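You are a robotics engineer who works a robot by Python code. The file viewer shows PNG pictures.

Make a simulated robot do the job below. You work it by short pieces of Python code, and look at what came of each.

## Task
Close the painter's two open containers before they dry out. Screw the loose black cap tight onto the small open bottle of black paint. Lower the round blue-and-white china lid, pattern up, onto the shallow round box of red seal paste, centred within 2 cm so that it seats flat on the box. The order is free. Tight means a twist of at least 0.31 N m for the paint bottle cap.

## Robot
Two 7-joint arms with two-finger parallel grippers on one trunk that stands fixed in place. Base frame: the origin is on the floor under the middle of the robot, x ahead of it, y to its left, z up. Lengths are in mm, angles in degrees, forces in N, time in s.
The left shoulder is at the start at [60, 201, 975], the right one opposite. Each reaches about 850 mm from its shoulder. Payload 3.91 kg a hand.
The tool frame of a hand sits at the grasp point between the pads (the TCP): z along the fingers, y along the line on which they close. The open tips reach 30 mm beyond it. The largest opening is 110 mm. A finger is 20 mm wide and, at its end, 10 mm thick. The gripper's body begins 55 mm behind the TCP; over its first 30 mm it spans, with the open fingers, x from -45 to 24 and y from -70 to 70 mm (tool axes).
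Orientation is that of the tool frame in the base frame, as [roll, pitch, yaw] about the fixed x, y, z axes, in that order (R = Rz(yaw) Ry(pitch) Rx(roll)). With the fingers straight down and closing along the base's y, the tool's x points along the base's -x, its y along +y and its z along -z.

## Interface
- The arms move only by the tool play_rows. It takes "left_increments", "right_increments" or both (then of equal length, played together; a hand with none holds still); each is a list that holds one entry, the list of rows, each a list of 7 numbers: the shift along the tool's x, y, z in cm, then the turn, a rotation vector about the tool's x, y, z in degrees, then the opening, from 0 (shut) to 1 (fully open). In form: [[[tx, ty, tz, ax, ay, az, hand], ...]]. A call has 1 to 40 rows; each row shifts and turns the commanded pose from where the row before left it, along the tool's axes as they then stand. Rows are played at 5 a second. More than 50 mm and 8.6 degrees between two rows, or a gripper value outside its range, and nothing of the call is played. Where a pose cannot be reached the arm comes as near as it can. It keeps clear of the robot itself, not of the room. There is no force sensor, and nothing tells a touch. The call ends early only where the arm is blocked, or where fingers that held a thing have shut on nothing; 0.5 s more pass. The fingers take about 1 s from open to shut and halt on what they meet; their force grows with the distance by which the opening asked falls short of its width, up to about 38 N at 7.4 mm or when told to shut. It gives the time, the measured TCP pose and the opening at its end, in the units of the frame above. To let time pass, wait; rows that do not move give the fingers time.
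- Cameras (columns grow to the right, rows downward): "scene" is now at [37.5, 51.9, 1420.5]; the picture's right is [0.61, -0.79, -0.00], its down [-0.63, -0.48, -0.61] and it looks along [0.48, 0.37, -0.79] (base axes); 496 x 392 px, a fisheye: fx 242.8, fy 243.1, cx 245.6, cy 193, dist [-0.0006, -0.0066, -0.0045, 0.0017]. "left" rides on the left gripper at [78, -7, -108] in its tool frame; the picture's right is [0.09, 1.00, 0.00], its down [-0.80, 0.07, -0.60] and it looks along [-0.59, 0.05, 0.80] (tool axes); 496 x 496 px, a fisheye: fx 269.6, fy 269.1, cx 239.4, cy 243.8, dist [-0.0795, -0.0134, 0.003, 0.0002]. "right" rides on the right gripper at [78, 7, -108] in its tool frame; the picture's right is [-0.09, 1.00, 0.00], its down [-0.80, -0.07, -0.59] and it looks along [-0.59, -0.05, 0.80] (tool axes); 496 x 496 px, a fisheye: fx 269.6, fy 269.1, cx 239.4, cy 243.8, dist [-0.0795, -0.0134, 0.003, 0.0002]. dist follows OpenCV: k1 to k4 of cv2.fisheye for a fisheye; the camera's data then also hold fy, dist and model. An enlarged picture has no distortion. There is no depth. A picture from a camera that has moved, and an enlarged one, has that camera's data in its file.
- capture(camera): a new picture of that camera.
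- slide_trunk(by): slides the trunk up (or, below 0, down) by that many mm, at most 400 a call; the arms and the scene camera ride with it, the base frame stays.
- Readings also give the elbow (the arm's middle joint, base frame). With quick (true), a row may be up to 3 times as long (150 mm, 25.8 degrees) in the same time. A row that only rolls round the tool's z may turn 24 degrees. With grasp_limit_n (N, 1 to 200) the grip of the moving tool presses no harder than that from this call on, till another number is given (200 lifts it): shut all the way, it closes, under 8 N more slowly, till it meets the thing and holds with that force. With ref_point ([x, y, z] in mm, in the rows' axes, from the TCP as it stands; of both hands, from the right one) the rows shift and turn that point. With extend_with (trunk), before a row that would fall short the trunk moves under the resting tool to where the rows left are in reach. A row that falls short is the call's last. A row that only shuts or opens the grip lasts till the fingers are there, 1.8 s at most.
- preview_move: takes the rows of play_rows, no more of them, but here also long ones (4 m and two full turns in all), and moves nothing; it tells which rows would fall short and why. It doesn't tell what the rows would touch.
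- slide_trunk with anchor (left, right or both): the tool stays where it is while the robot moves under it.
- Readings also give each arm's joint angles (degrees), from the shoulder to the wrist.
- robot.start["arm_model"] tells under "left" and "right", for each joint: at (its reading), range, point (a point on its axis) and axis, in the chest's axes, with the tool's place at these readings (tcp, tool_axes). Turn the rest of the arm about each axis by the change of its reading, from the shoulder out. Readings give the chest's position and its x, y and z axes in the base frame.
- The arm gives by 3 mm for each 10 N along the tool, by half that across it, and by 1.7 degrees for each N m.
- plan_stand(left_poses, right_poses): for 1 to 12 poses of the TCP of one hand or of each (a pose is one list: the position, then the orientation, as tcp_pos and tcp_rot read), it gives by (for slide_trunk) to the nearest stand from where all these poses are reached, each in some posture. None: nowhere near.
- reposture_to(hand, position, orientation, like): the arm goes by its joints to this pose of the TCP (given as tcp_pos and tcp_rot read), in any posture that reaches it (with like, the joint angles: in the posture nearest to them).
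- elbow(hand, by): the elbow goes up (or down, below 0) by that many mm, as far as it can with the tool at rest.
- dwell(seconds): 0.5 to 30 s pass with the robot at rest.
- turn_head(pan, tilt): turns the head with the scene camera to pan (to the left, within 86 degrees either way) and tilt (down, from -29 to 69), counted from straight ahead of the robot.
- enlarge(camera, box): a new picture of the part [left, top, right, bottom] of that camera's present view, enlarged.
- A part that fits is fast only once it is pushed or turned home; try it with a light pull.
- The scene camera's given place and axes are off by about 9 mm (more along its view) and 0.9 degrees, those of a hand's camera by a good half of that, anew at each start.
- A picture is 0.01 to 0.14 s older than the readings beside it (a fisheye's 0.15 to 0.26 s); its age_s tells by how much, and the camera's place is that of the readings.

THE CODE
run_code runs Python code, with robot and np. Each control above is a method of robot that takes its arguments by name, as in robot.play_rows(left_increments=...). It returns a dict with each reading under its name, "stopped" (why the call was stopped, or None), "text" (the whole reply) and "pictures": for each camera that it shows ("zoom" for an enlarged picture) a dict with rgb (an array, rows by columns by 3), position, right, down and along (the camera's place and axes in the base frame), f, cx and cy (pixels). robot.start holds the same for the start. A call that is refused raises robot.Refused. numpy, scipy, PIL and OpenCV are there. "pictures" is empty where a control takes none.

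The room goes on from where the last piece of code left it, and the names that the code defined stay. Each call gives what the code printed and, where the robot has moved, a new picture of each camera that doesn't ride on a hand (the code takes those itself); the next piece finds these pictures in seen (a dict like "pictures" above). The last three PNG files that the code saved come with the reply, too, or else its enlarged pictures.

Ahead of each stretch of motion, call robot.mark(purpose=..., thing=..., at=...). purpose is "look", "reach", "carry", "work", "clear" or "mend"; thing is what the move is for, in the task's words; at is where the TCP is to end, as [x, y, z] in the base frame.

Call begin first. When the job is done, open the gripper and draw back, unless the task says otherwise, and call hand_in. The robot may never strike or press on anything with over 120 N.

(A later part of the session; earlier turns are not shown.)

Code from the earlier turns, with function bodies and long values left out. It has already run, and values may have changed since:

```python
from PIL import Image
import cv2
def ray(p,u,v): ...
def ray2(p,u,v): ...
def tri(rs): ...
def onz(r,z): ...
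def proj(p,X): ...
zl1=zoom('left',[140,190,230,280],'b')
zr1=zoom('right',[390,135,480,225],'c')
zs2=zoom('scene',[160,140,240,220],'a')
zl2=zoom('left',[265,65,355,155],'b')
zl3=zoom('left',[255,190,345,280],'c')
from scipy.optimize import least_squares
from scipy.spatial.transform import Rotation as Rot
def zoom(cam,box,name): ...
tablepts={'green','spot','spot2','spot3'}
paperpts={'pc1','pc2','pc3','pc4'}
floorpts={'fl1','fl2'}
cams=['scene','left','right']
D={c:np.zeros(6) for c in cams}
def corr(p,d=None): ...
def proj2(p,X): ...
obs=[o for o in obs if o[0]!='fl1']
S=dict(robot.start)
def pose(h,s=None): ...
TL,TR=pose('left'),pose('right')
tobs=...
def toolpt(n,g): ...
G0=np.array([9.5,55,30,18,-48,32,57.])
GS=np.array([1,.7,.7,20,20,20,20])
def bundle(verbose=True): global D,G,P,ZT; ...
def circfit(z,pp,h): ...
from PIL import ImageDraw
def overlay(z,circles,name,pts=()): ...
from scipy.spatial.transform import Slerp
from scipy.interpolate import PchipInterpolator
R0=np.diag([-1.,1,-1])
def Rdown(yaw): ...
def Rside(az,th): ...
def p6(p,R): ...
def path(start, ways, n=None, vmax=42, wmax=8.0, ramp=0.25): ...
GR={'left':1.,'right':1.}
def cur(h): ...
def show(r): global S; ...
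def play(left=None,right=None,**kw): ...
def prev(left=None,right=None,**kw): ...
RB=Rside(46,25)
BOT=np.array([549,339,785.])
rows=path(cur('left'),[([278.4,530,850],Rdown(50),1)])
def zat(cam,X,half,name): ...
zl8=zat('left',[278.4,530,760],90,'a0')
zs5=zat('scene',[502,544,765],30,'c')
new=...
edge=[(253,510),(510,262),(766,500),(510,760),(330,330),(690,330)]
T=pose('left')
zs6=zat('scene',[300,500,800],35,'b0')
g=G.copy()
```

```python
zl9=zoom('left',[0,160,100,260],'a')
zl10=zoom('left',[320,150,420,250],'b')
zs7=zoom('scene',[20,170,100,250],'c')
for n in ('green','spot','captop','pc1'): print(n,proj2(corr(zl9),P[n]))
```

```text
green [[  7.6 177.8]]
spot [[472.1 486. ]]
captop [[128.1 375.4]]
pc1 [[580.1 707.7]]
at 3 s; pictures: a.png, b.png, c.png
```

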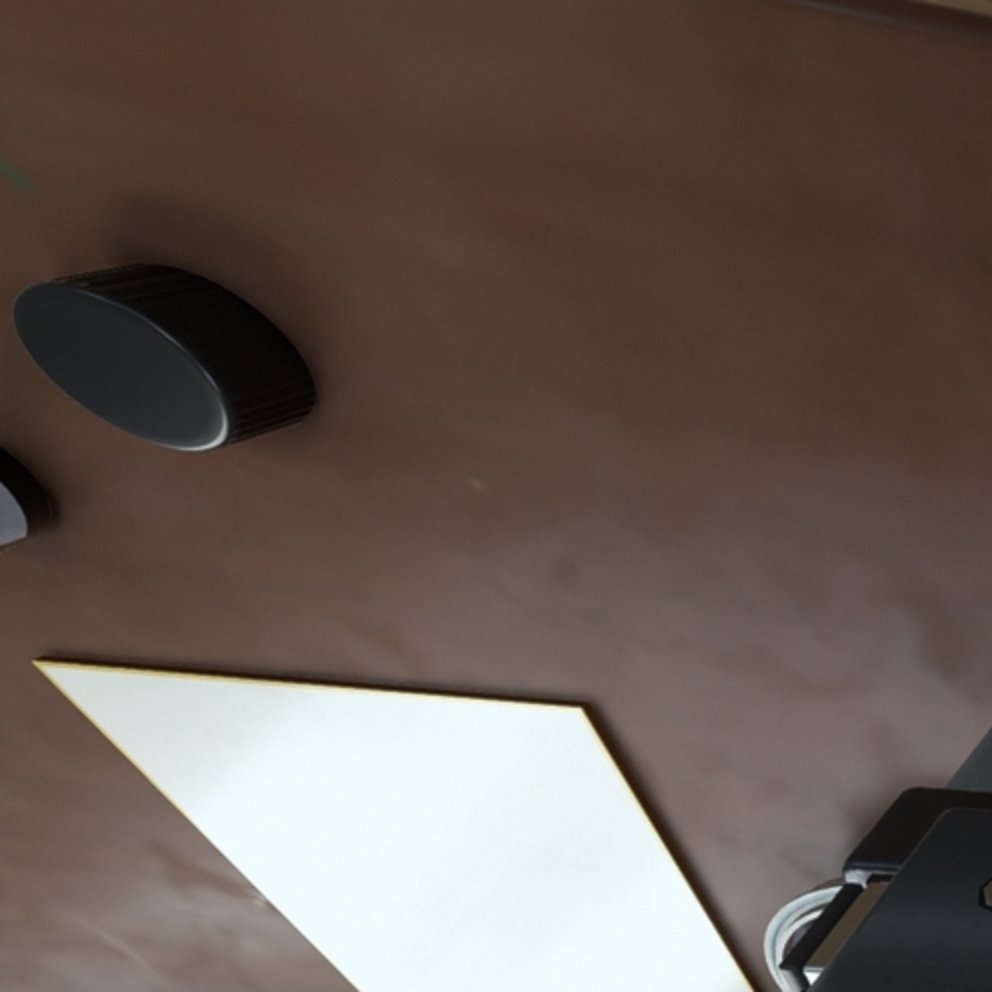

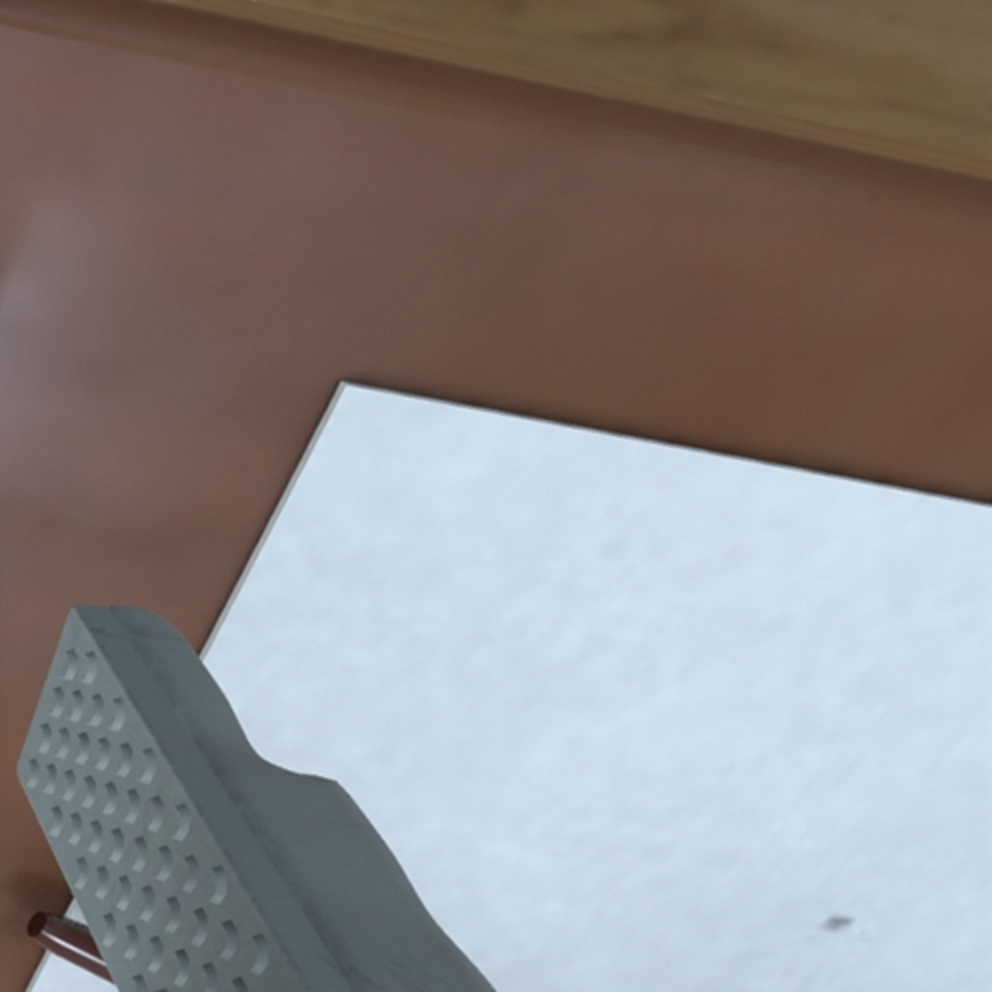

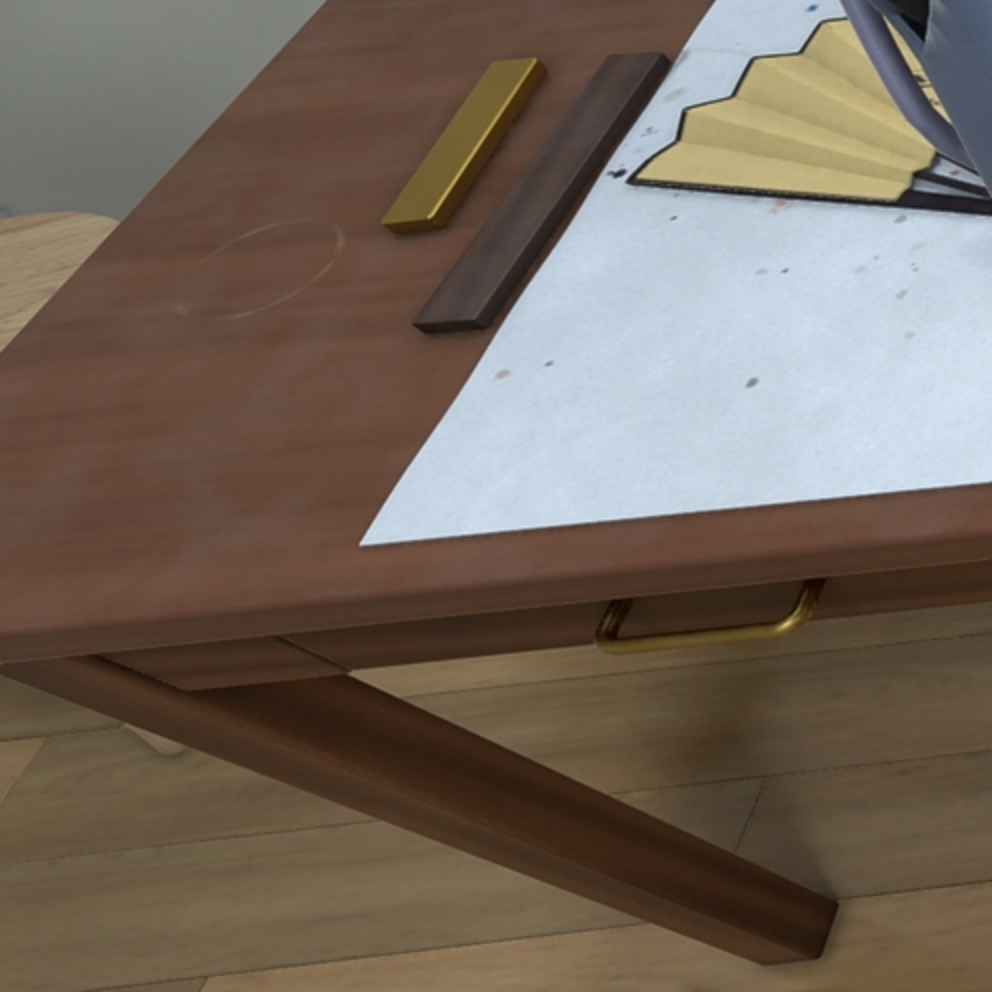

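```python
for k in ('d2','d5','d8','d10','br3'):
    for z,q in new[k]: obs.append((k,z,q))
obs+=[('lidtop',zl8,(510,578)),('captop',zl9,(121,365)),('spot',zl9,(476,484)),('pc1',zl9,(583,708)),('pc2',zl9,(33,661)),('sheet',zl10,(343,381)),('sheet',zl2,(831,8))]
T2=pose('left')
tobs+=[('s1',zs6,T2,(488,284)),('s2',zs6,T2,(392,299))]
# nominal mounts
MP={'left':np.array([78.3,-7.2,-108.4]),'right':np.array([78.3,7.2,-108.4])}
def toolof(z):
    Rc=np.stack([z['right'],z['down'],z['along']],1); Rt=Rc@MR[z['cam']].T
    return z['position']-Rt@MP[z['cam']],Rt
def camR(z): return np.stack([z['right'],z['down'],z['along']],1)
MR={'left':Rot.from_matrix(np.array([TL[1].T@camR(zl1),T2[1].T@camR(zl8)])).mean().as_matrix(),'right':Rot.from_matrix(TR[1].T@camR(zr1)).as_matrix()}
print(np.round(MR['left'],4).tolist(),np.round(MR['right'],4).tolist())
V={}
def vk(z): return (z['cam'],)+tuple(np.round(z['position'],1))
def corr(p,d=None,v=None):
    d=D[p['cam']] if d is None else d
    v=V.get(vk(p),np.zeros(6)) if v is None else v
    d=d+v
    R=camR(p)
    q=dict(p); q['position']=np.array(p['position'])+R@d[:3]
    R2=R@cv2.Rodrigues(np.radians(d[3:]))[0]
    q['right'],q['down'],q['along']=R2.T
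    return q
def bundle(verbose=True,only=None):
    global D,P,ZT,G,V
    names=sorted({o[0] for o in obs}); views=sorted({vk(o[1]) for o in obs+tobs}); nv=len(views)
    X0=[P[n] if n in P else tri([ray2(corr(z),*q) for k,z,q in obs if k==n])[0] for n in names]
    def res(x,v=False):
        d={c:x[6*i:6*i+6] for i,c in enumerate(cams)}; zt=x[18]; g=x[19:26]; vv=dict(zip(views,x[26:26+6*nv].reshape(-1,6))); Pp=dict(zip(names,x[26+6*nv:].reshape(-1,3)))
        r=[]; cache={}
        def cz(z):
            if id(z) not in cache: cache[id(z)]=corr(z,d[z['cam']],vv[vk(z)])
            return cache[id(z)]
        for k,z,q in obs:
            e=proj2(cz(z),Pp[k])[0]-q
            s=np.hypot(1.5,2*z['f']*0.0007)
            r+=list(e/s)
            if v and np.linalg.norm(e/s)>1.7: print('  res',k,z['cam'],e,round(s,1))
        for k,z,T,q in tobs:
            if z['cam']!='scene': T=toolof(z); c=corr(z,d[z['cam']],np.zeros(6))
            else: c=cz(z)
            e=proj2(c,T[1]@toolpt(k,g)+T[0])[0]-q
            s=np.hypot(1.5,2*z['f']*0.0018)
            r+=list(e/s)
            if v and np.linalg.norm(e/s)>1.7: print('  res',k,z['cam'],e,round(s,1))
        r+=list((g-G0)/GS)
        for k in views: r+=list(vv[k]/[.8,.8,.8,.08,.08,.08])
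        for c in cams:
            s=[5,5,9,.55,.55,.55] if c=='scene' else [3,3,6,.3,.3,.3]
            r+=list(d[c]/s)
        for n in names:
            if n in tablepts: r.append((Pp[n][2]-zt)/.2)
            if n in paperpts: r.append((Pp[n][2]-zt-1.5)/.7)
            if n in floorpts: r.append(Pp[n][2]/2)
        return np.array(r)
    s=least_squares(res,np.r_[np.concatenate([D[c] for c in cams]),ZT,G,np.concatenate([V.get(k,np.zeros(6)) for k in views]),np.ravel(X0)],loss='soft_l1',f_scale=2,max_nfev=30)
    x=s.x; D={c:x[6*i:6*i+6] for i,c in enumerate(cams)}; ZT=x[18]; G=x[19:26]; V=dict(zip(views,x[26:26+6*nv].reshape(-1,6))); P=dict(zip(names,x[26+6*nv:].reshape(-1,3)))
    sd=np.sqrt(np.diag(np.linalg.inv(s.jac.T@s.jac)))
    if verbose:
        res(x,True)
        print('cost',s.cost,'ZT',ZT,sd[18],'G',G)
        for i,c in enumerate(cams): print(c,np.round(D[c],2).tolist(),np.round(sd[6*i:6*i+6],2).tolist())
        for k in views: print(k[0],np.array(k[1:]),np.round(V[k],2).tolist())
        for i,n in enumerate(names):
            if only is None or n in only: print(n,P[n],sd[26+6*nv+3*i:29+6*nv+3*i])
paperpts.add('sheet')
bundle()
def truetool(z):
    # tool pose consistent with the fitted view
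    q=corr(z,np.zeros(6)); return toolof(q)
print(truetool(zl8)[0],toolof(zl8)[0],pose('left')[0])
```

```text
[[0.0877, -0.8003, -0.5931], [0.9961, 0.0708, 0.0518], [0.0005, -0.5954, 0.8034]] [[-0.0864, -0.8006, -0.593], [0.9963, -0.0694, -0.0514], [-0.0, -0.5952, 0.8036]]
  res pc2 right [0.1 2.8] 1.6
cost 17.206678653383857 ZT 749.9106687173833 1.8136138417450707 G [  9.7  55.7  30.   22.9 -63.5  25.3  46.2]
scene [2.22, 1.86, 4.09, -0.13, -0.15, -0.1] [2.0, 1.77, 1.56, 0.15, 0.16, 0.14]
left [-3.51, 2.2, -4.73, 0.04, 0.2, -0.17] [0.3, 0.58, 1.28, 0.15, 0.12, 0.09]
right [-0.2, -1.09, 11.67, 0.35, 0.1, 0.07] [0.21, 0.57, 1.24, 0.16, 0.09, 0.08]
left [230.8 465.8 935.3] [-0.36, 0.19, 0.67, 0.0, 0.04, 0.03]
left [ 252.1  428.3 1133.1] [-0.19, 0.11, -0.22, -0.0, -0.01, -0.01]
right [ 367.    10.7 1133.8] [0.32, -0.09, -0.51, 0.01, 0.02, -0.03]
scene [  37.5   51.9 1420.5] [0.08, 0.11, 0.04, -0.01, -0.0, -0.0]
scene [  37.6   52.1 1420.5] [-0.02, -0.07, -0.01, 0.01, -0.0, 0.0]
br3 [252.4 625.3 760. ] [0.9 1.7 2.5]
brush [428.3 537.  755.4] [1.2 1.2 2. ]
captop [472.6 359.9 765.1] [1.1 0.8 1.8]
d10 [261.5 561.8 762.3] [0.8 1.5 2.9]
d2 [242.6 521.8 764.3] [0.8 1.6 4.7]
d5 [276.7 495.5 761.8] [0.9 0.9 3. ]
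d8 [310.7 537.9 762.5] [1.  1.1 2.5]
fl2 [808.4 371.8   0.1] [3.4 2.4 2. ]
green [466.3 329.4 749.9] [1.1 0.8 1.8]
lidtop [276.4 529.8 769.2] [0.9 1.1 2.5]
mouth [546.8 338.4 825.7] [1.2 0.8 1.7]
pc1 [503.6 440.9 751.6] [1.3 0.9 1.8]
pc2 [594.1 361.7 751.9] [1.5 0.9 1.9]
pc3 [683.1 463.6 751.6] [2.  1.5 1.9]
pc4 [592.6 543.  751.6] [1.6 1.3 2. ]
red [490.  231.6 726.9] [1.5 1.3 2.8]
sheet [190.7 577.3 751.3] [0.9 1.2 1.9]
spot [463.4 400.5 749.9] [1.1 0.8 1.8]
spot2 [654.5 420.2 749.9] [1.8 1.3 1.8]
spot3 [672.1  94.7 749.9] [1.9 0.9 1.8]
tc [707.6  11.6 753.5] [12.8  1.1 13.3]
[276.2 530.7 826.5] [275.7 530.4 826.9] [276.4 531.2 826.3]
at 3 s; pictures: none, as the robot has not moved
```

```python
st=(np.array([276.4,530.7,826.2]),pose('left')[1],.95)
rows=path(st,[([276.4,530,781.8],Rdown(50),.92)],vmax=14)
rows+=[[0,0,0,0,0,0,.92],[0,0,0,0,0,0,0]]
r=play(left=rows,grasp_limit_n=16)
zl11=zat('left',[276.4,530,760],100,'a')
zs8=zat('scene',[290,515,770],25,'b')
print(toolof(zl11)[0])
```

```text
stopped None t 6.1 chest [2.3, 1.6, 974.8]
left [277.2, 528.0, 782.9] [-179.9, -0.1, -129.9] 81.5 [39.7, 22.3, -18.4, 106.1, -7.0, 36.1, -0.7] [158.3, 384.4, 1241.1]
right [446.4, 3.6, 1025.9] [-179.9, -0.1, 179.9] 110.0 [-29.2, 33.2, 10.7, 78.2, -21.5, 82.8, 44.2] [223.2, -217.1, 1271.6]
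[276.8 528.  783.4]
at 6 s; pictures: scene, a.png, b.png
```

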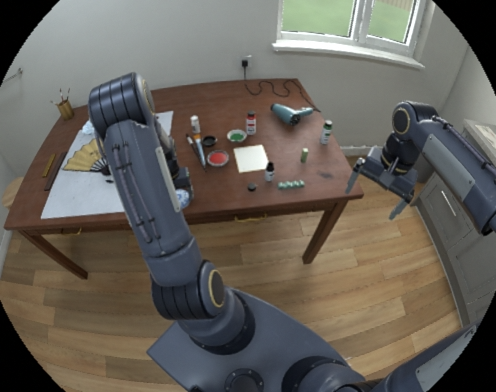

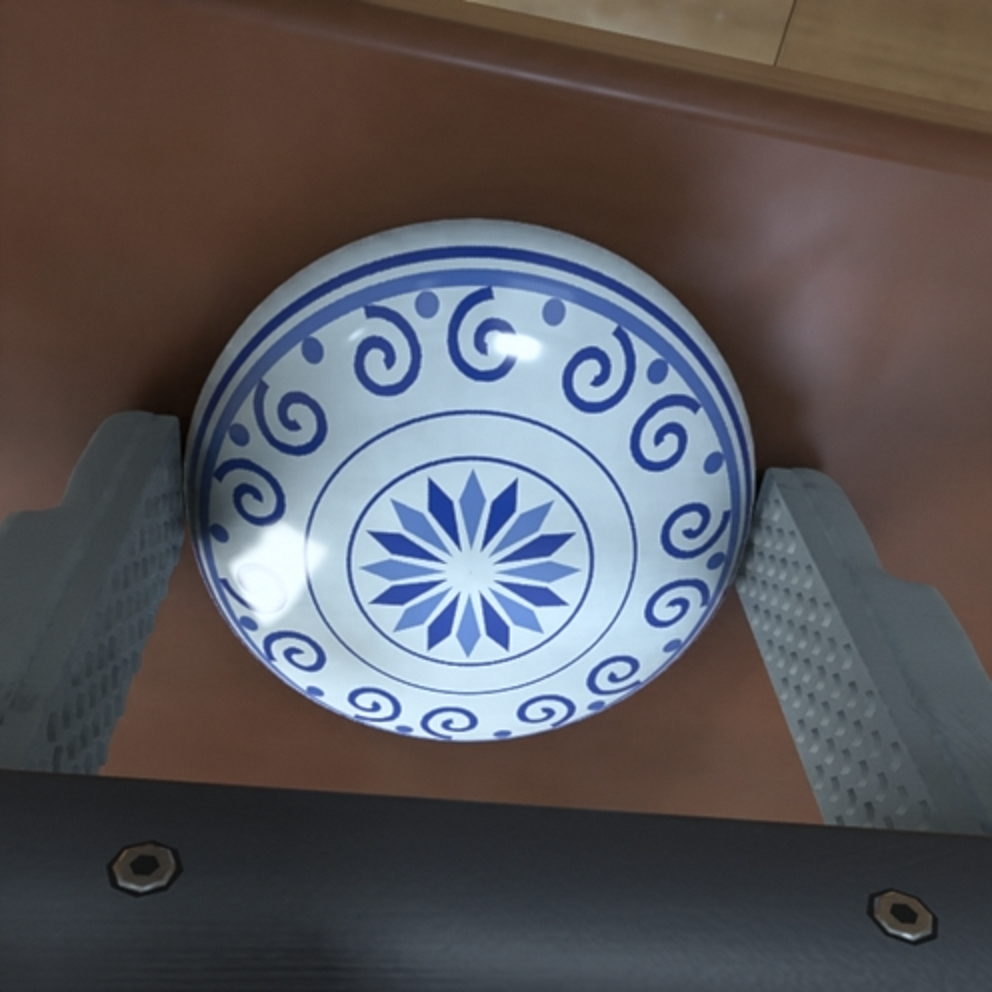

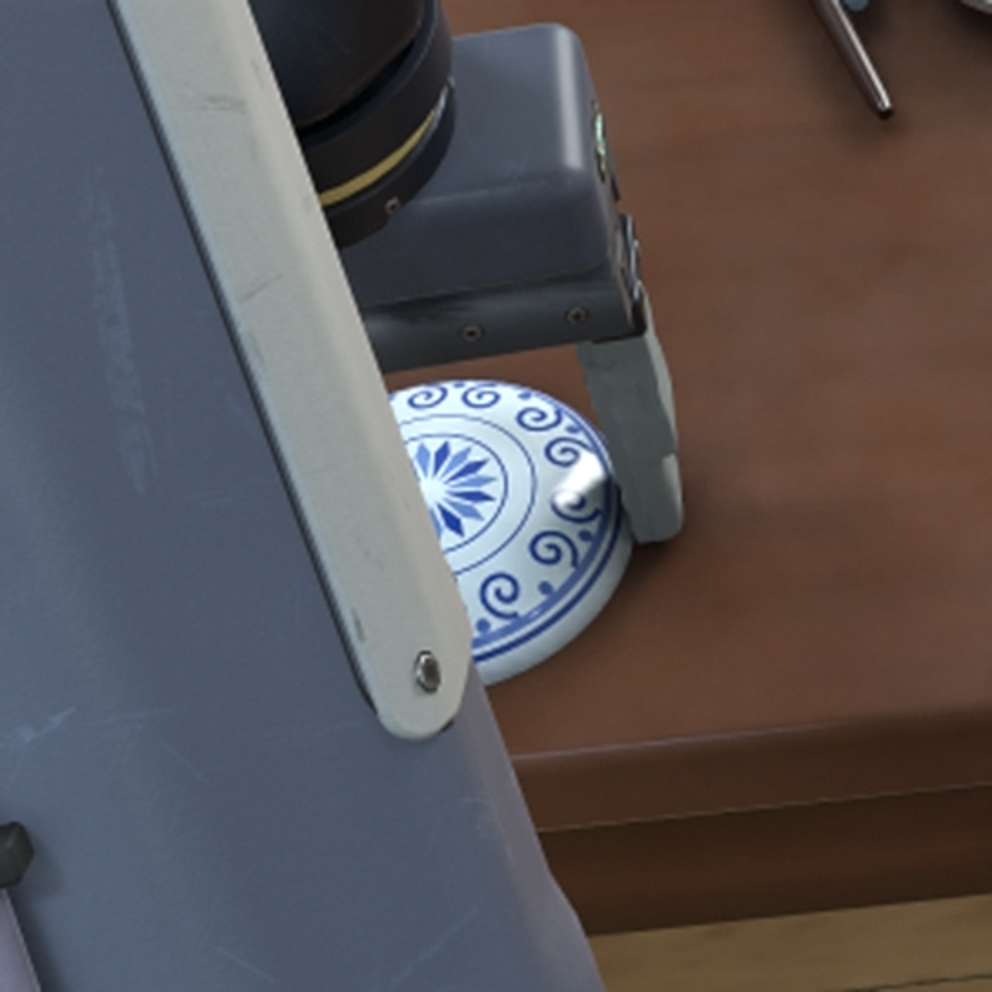

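```python
def intool(z,q,tz):
    p,R=toolof(z); o,d=ray2(corr(z,v=np.zeros(6)),*q)
    return onz((R.T@(o-p),R.T@d),tz)
print('lid top in tool',intool(zl11,(470,570),783-769.2))
dd=[(554,312),(657,372),(713,462),(427,304),(312,351),(239,435),(219,533),(315,692),(501,734),(673,646)]
X=np.array([intool(zl11,q,783-762.4)[:2] for q in dd]);A=np.c_[2*X,np.ones(len(X))]; c=np.linalg.lstsq(A,(X**2).sum(1),rcond=None)[0];print(c[:2],2*np.sqrt(c[2]+c[0]**2+c[1]**2))
print(circfit(zl2,[v[0][1] for k,v in new.items() if k[0]=='d'],762.4))
print(circfit(zl8,[v[1][1] for k,v in new.items() if k[0]=='d'],762.4))
def circ3(sets,x0):
    def res(x):
        return np.array([np.linalg.norm(onz(ray2(corr(z),*q),x[2])[:2]-x[:2])-x[3]/2 for z,pp in sets for q in pp])
    s=least_squares(res,x0); return s.x,s.fun
print(circ3([(zl3,[(207,550),(440,366),(632,510),(395,711)]),(zs5,[(367,505),(520,392),(657,487),(505,589)])],[502,544,772,70]))
print(circ3([(zl3,[(169,560),(440,319),(665,505),(390,729)]),(zs5,[(345,510),(520,380),(679,490),(505,620)])],[502,544,772,82]))
```

```text
lid top in tool [-1.1 -0.1 13.8]
[-1.7 -0. ] 69.57763723896242
(array([276.6, 530.2]), np.float64(69.8), array([-0.1,  0. , -0. , -0. ,  0.1, -0. ,  0. ,  0. , -0.1,  0.1]))
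(array([276.7, 530.3]), np.float64(69.7), array([-0. ,  0. , -0. , -0. , -0. ,  0.1, -0.1,  0. , -0.1,  0.1]))
(array([501.6, 544.2, 771.8,  70.7]), array([-0.1,  0.2,  0. , -0.2,  0.4, -0.4,  0.7, -0.7]))
(array([501.1, 544. , 769.5,  83.5]), array([-0.5,  0.5, -0.4, -0.1, -0.5,  0.8, -0.2,  0.4]))
at 6 s; pictures: none, as the robot has not moved
```

```python
robot.mark(purpose='carry',thing='blue-and-white china lid',at=[501.4,542.6,802])
st=(np.array([277.2,528.6,782.8]),pose('left')[1],0)
rows=path(st,[([285,529,825],Rdown(52),0),([390,536,850],Rdown(72),0),([490,542,838],Rdown(88),0),([501.4,542.6,818],Rdown(90),0)],vmax=30)
print(len(rows))
r=play(left=rows)
zl12=zat('left',[501.4,544,780],100,'a0')
print(toolof(zl12)[0])
B=[((501.4,544.1,769.5),83.5),((501.4,544.1,772),70.7)]
overlay(zl12,B,'a',[P[k] for k in ('pc1','pc4','brush','spot')])
zs9=zat('scene',[501.4,544,785],25,'b')
zr6=zat('right',[501.4,544,785],28,'c')
```

```text
13
stopped stopped in row 8 (left hand): the held thing left the tool; the commanded pose is now the measured one t 8.2 chest [2.4, 1.5, 974.8]
left [401.2, 536.0, 849.5] [179.9, 0.1, -106.5] 70.2 [25.0, 28.1, -21.6, 84.2, -5.7, 55.5, 33.1] [204.4, 367.1, 1230.5]
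right [444.2, 2.9, 1027.4] [-179.9, -0.1, 179.9] 110.0 [-29.2, 33.1, 10.8, 78.3, -21.5, 82.7, 44.2] [219.8, -211.1, 1274.6]
[401.4 535.7 848.5]
at 9 s; pictures: scene, a.png, b.png, c.png
```

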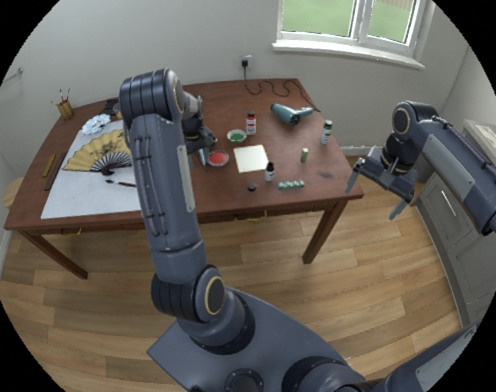

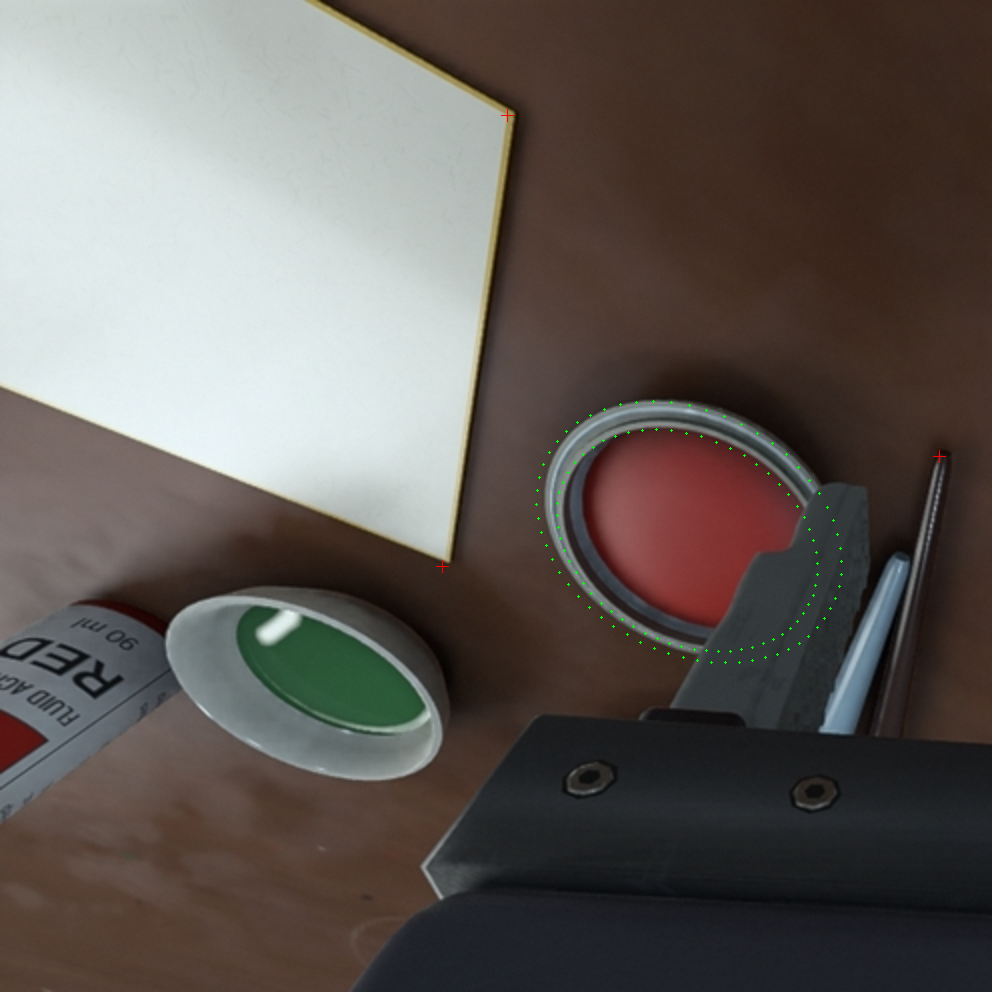

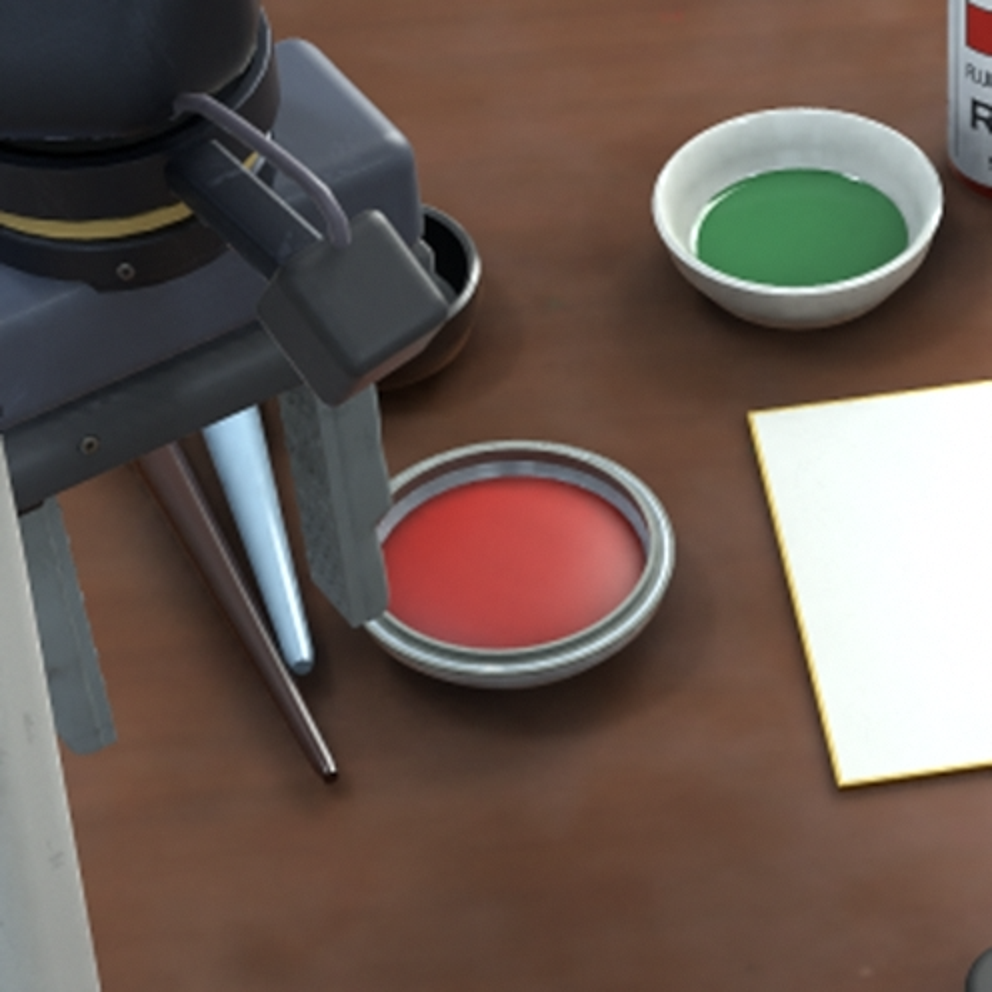

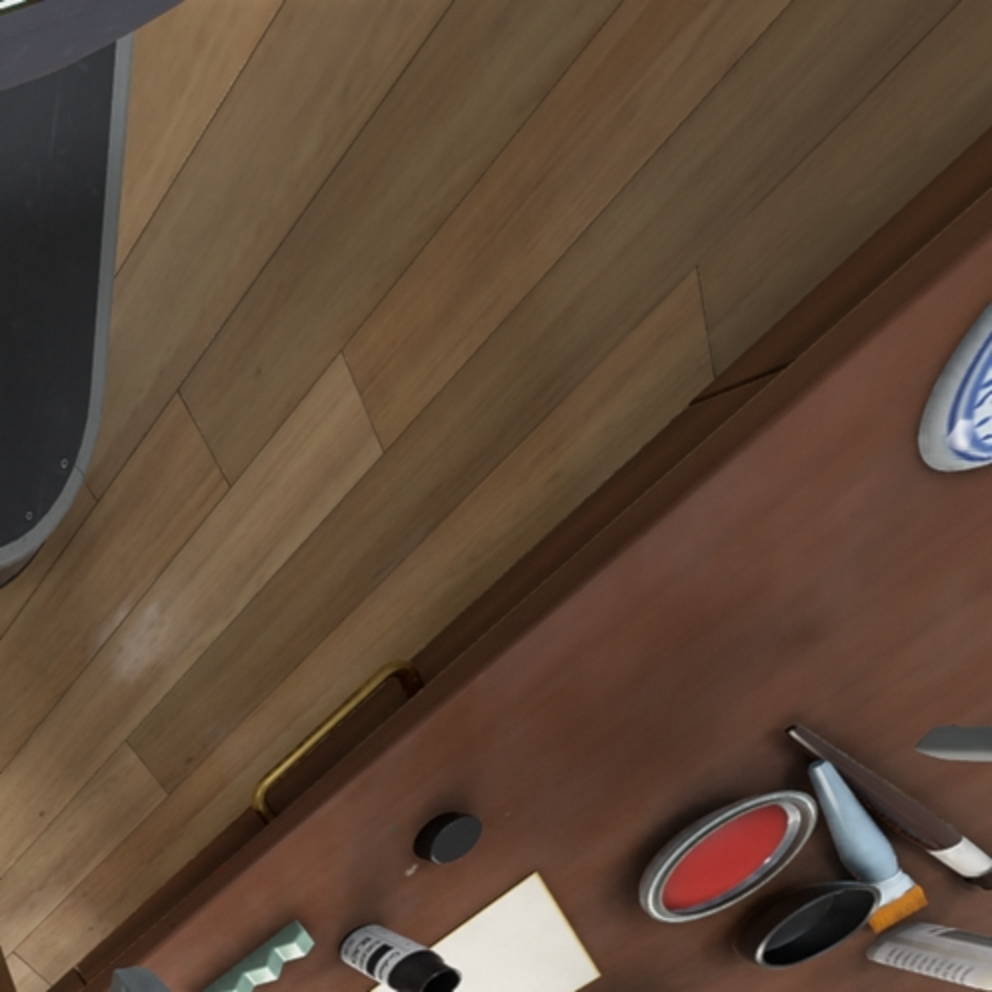

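```python
zl13=zat('left',[277,530,760],60,'a0')
overlay(zl13,[((276.6,530.2,750),83),((276.6,530.2,762.4),69.7)],'a',[P['lidtop']])
Image.fromarray(robot.capture(camera='left')['pictures']['left']['rgb']).resize((992,992)).save('c.png')
print(robot.capture(camera='left')['text'])
```

```text
taken
at 11 s; pictures: a0.png, a.png, c.png
```

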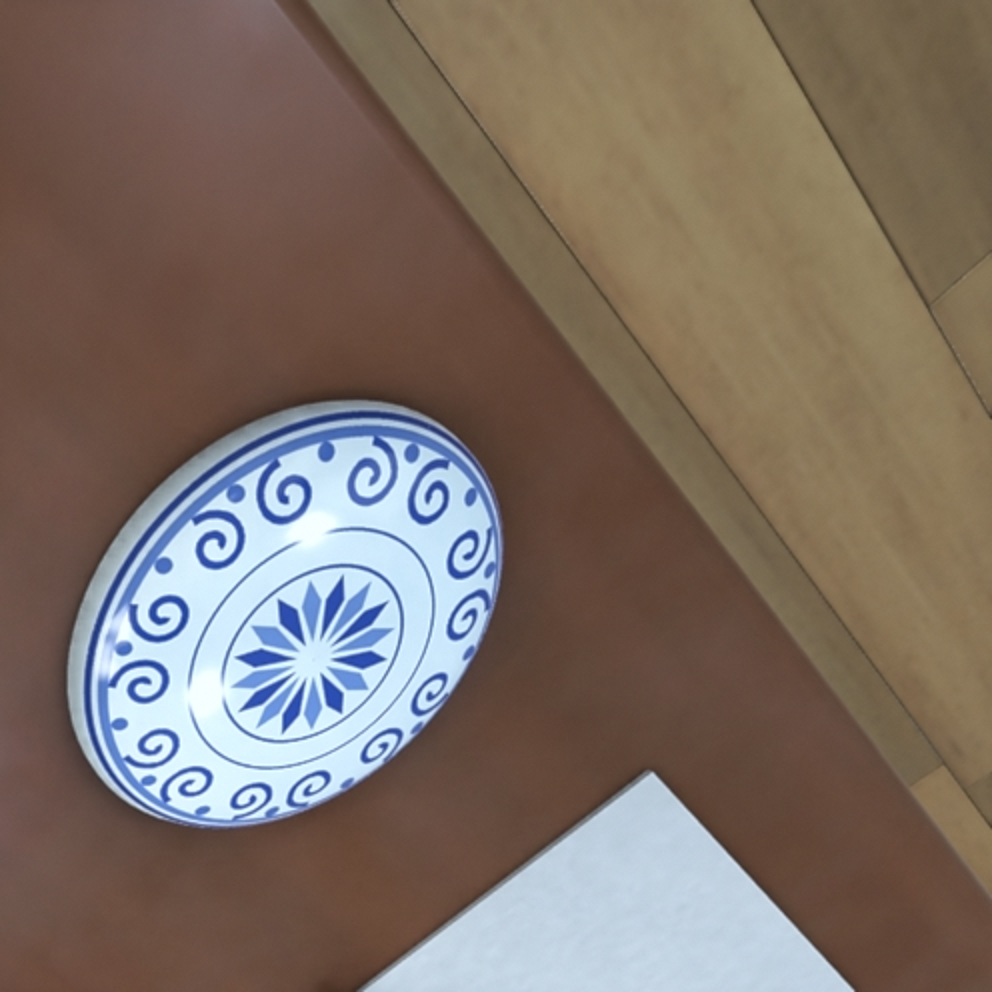

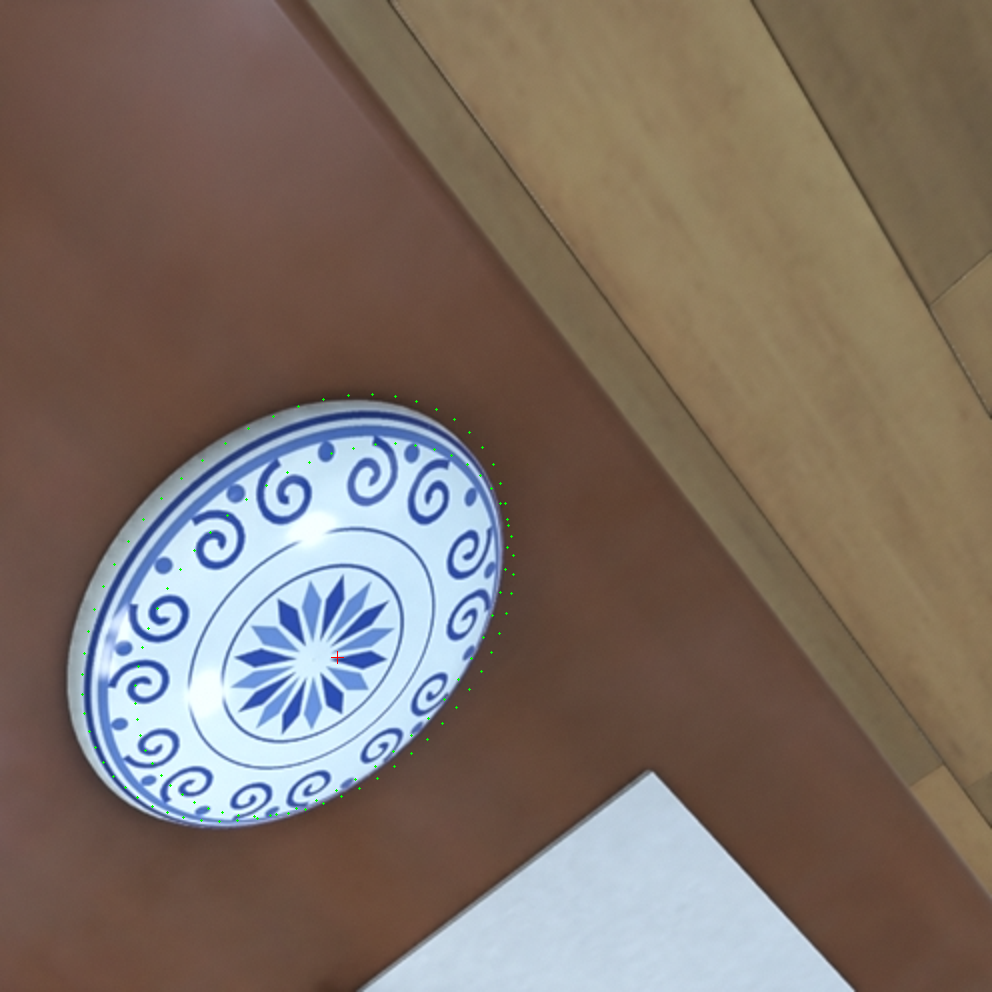

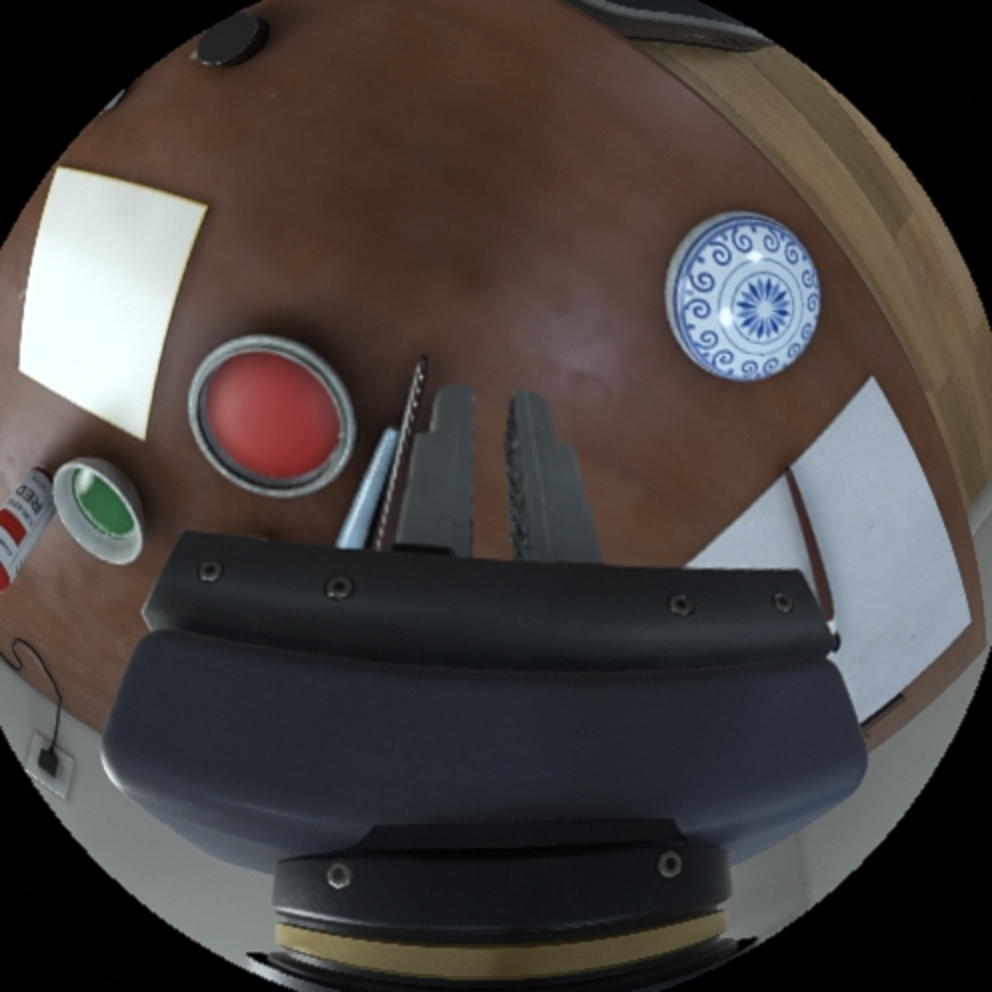

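```python
zl14=zoom('left',[0,70,230,300],'a')
zl15=zoom('left',[70,0,160,90],'b')
zl16=zoom('left',[322,95,382,155],'c')
print(vk(zl13),vk(zl14),vk(zl12))
for n in ('spot','captop'): print(n,proj2(corr(zl15),P[n]))
```

```text
('left', np.float64(385.0), np.float64(458.6), np.float64(956.4)) ('left', np.float64(385.0), np.float64(458.6), np.float64(956.4)) ('left', np.float64(386.5), np.float64(458.6), np.float64(957.0))
spot [[868.2 588.7]]
captop [[681.7 291.4]]
at 11 s; pictures: a.png, b.png, c.png
```

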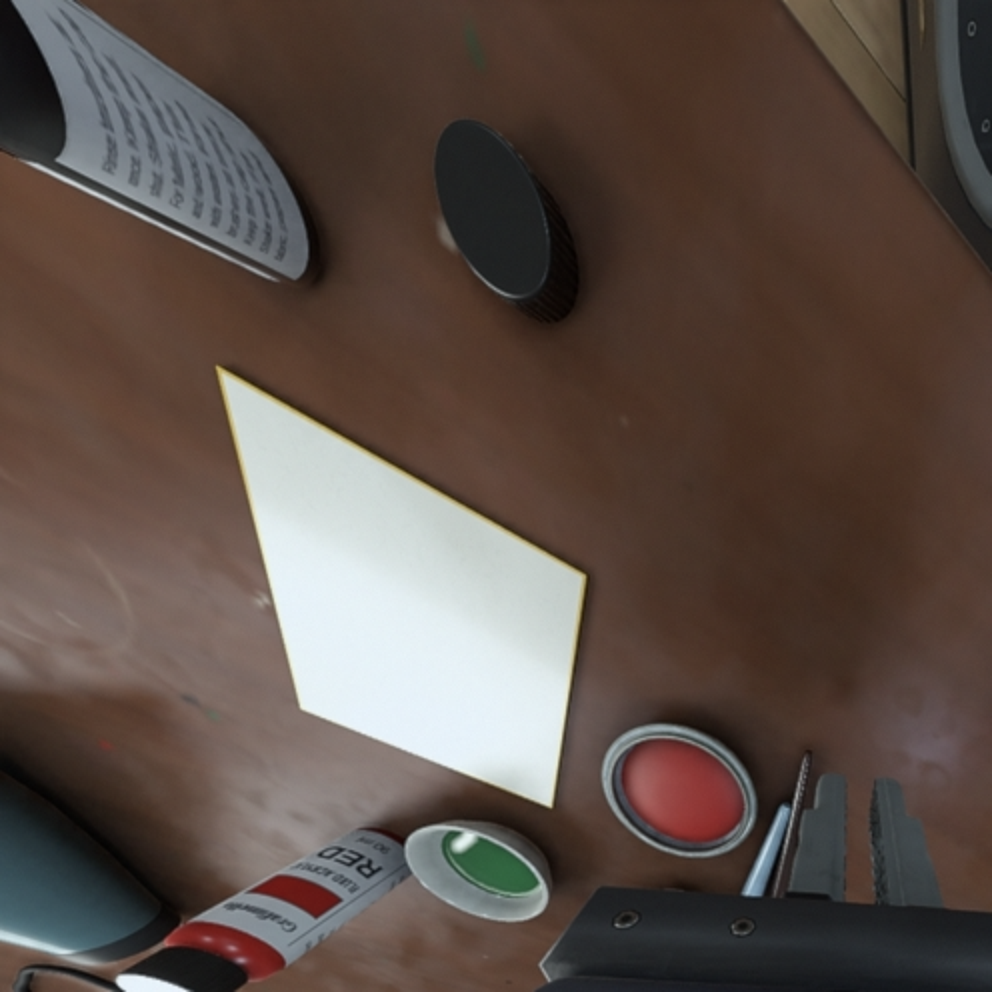

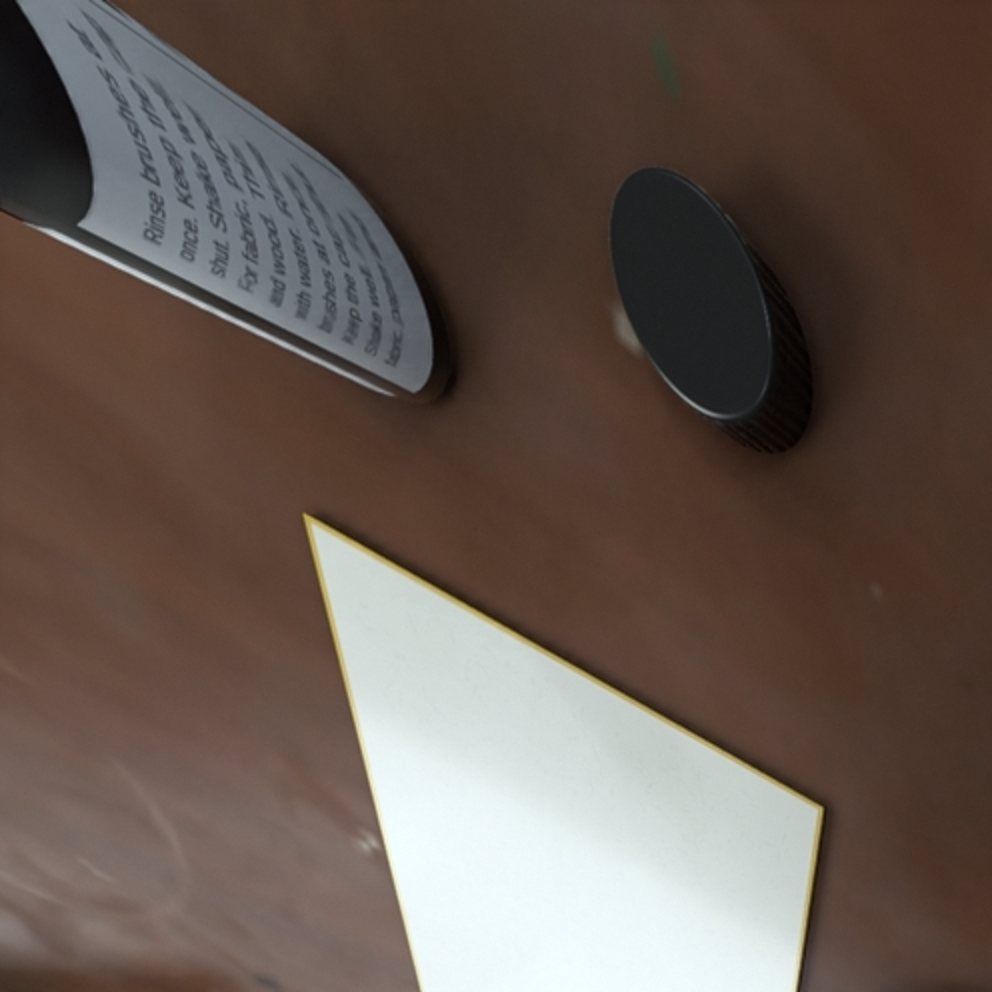

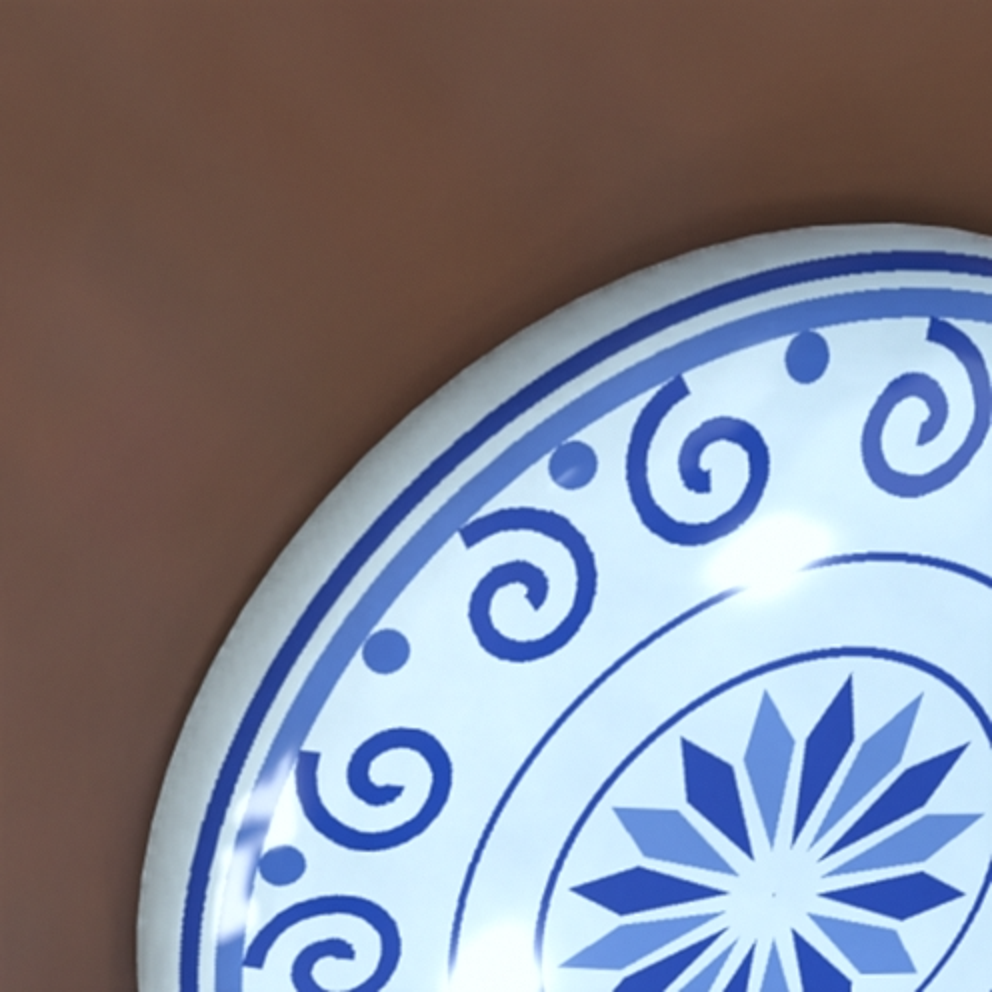

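```python
obs+=[('captop',zl15,(692,295)),('spot',zl15,(876,591)),('green',zl15,(666,63)),('pc1',zl15,(825,807)),('pc2',zl15,(303,513)),('pc3',zl14,(300,709)),('pc4',zl14,(553,808)),('brush',zl14,(809,753)),('sheet',zl13,(649,770))]
bundle()
dd=[(326,452),(412,453),(471,496),(235,493),(163,565),(123,649),(119,723),(149,779),(203,811),(348,784),(470,653),(490,568)]
for h in (758,760,762,764): print(h,circfit(zl13,dd,h)[:2],circfit(zl8,[v[1][1] for k,v in new.items() if k[0]=='d'],h)[:2],circfit(zl2,[v[0][1] for k,v in new.items() if k[0]=='d'],h)[:2])
```

```text
res captop left [-4.3 -0.9] 2.4
  res pc2 right [0.1 2.9] 1.6
cost 22.489886477250693 ZT 749.6110512344278 1.5536099592227164 G [  9.7  55.8  30.   22.9 -63.7  25.4  46.3]
scene [2.42, 1.24, 3.58, -0.19, -0.18, -0.1] [1.95, 1.61, 1.48, 0.14, 0.16, 0.13]
left [-3.63, 2.34, -5.03, 0.07, 0.25, -0.17] [0.26, 0.54, 1.2, 0.13, 0.1, 0.09]
right [-0.2, -0.94, 11.42, 0.4, 0.11, 0.05] [0.2, 0.54, 1.16, 0.15, 0.09, 0.08]
left [230.8 465.8 935.3] [0.03, -0.12, 0.9, 0.02, 0.04, 0.03]
left [ 252.1  428.3 1133.1] [-0.23, -0.23, 0.06, 0.02, -0.02, -0.02]
left [385.  458.6 956.4] [-0.78, 0.73, -0.78, -0.03, 0.03, 0.01]
right [ 367.    10.7 1133.8] [0.23, -0.19, -0.49, 0.02, 0.02, -0.04]
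scene [  37.5   51.9 1420.5] [0.0, 0.16, 0.02, -0.02, -0.01, -0.01]
scene [  37.6   52.1 1420.5] [0.06, -0.13, 0.01, 0.02, 0.01, 0.0]
br3 [251.8 625.4 759.6] [0.7 1.6 2.4]
brush [427.6 537.1 755.3] [0.9 1.  1.7]
captop [472.  360.  764.9] [0.9 0.6 1.5]
d10 [261.  561.8 762.2] [0.7 1.4 2.8]
d2 [242.  521.7 764.3] [0.7 1.5 4.6]
d5 [276.2 495.4 761.9] [0.8 0.8 2.9]
d8 [310.1 537.9 762.4] [0.9 1.  2.4]
fl2 [806.7 371.5   0.1] [3.  2.2 2. ]
green [465.6 329.5 749.6] [0.9 0.6 1.5]
lidtop [275.9 529.8 769.3] [0.7 1.  2.4]
mouth [546.3 338.6 825.4] [1.  0.7 1.5]
pc1 [502.7 440.9 751.4] [1.  0.8 1.6]
pc2 [593.6 361.8 751.6] [1.2 0.8 1.6]
pc3 [682.6 463.8 751.3] [1.6 1.1 1.7]
pc4 [591.8 543.1 751.3] [1.3 1.1 1.7]
red [489.4 231.6 726.8] [1.4 1.2 2.7]
sheet [190.  577.6 750.4] [0.7 0.9 1.6]
spot [462.8 400.6 749.6] [0.9 0.7 1.6]
spot2 [653.8 420.3 749.6] [1.5 1.1 1.6]
spot3 [671.7  94.7 749.6] [1.7 0.9 1.6]
tc [707.1  11.6 753.3] [12.7  1.  13.3]
758 (array([278. , 531.5]), np.float64(71.2)) (array([277.2, 531.8]), np.float64(71.4)) (array([276.3, 531.4]), np.float64(70.6))
760 (array([279.1, 530.7]), np.float64(70.5)) (array([276.7, 531.1]), np.float64(70.6)) (array([276.2, 530.8]), np.float64(70.3))
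762 (array([280.2, 530. ]), np.float64(69.8)) (array([276.2, 530.3]), np.float64(69.8)) (array([276.1, 530.3]), np.float64(69.9))
764 (array([281.3, 529.3]), np.float64(69.1)) (array([275.7, 529.6]), np.float64(69.0)) (array([275.9, 529.7]), np.float64(69.5))
at 11 s; pictures: none, as the robot has not moved
```

```python
def sil(z,c,thr=10):
    im=np.array(Image.fromarray(z['rgb']).resize((992,992),Image.BICUBIC)).astype(float)
    m=((im[...,2]-im[...,0])>-thr).astype(np.uint8)
    n,lab=cv2.connectedComponents(m); u,v=proj2(corr(z),[*c,765])[0].astype(int)
    cs,_=cv2.findContours((lab==lab[v,u]).astype(np.uint8),cv2.RETR_EXTERNAL,cv2.CHAIN_APPROX_NONE)
    return max(cs,key=len)[:,0][::6]
im=Image.new('RGB',(900,900),'white'); d=ImageDraw.Draw(im)
f=lambda r,h:((r-20)*30,(772-h)*30)
for h in range(745,772,5): d.line([f(20,h),f(50,h)],fill='gray'); d.text(f(20,h),str(h),fill='black')
for r_ in range(20,50,5): d.line([f(r_,742),f(r_,772)],fill='gray'); d.text(f(r_,743),str(r_),fill='black')
for z,c,col in ((zl13,(280.3,530),'red'),(zl8,(276.1,530.2),'blue'),(zs2,onz(ray2(corr(zs2),245,705),769.3)[:2],'green')):
    for q in sil(z,c):
        rr=ray2(corr(z),*q); d.line([f(np.linalg.norm(onz(rr,h)[:2]-c),h) for h in np.arange(742,772,1.)],fill=col)
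im.save('a.png')
```

```text
at 11 s; pictures: a.png
```

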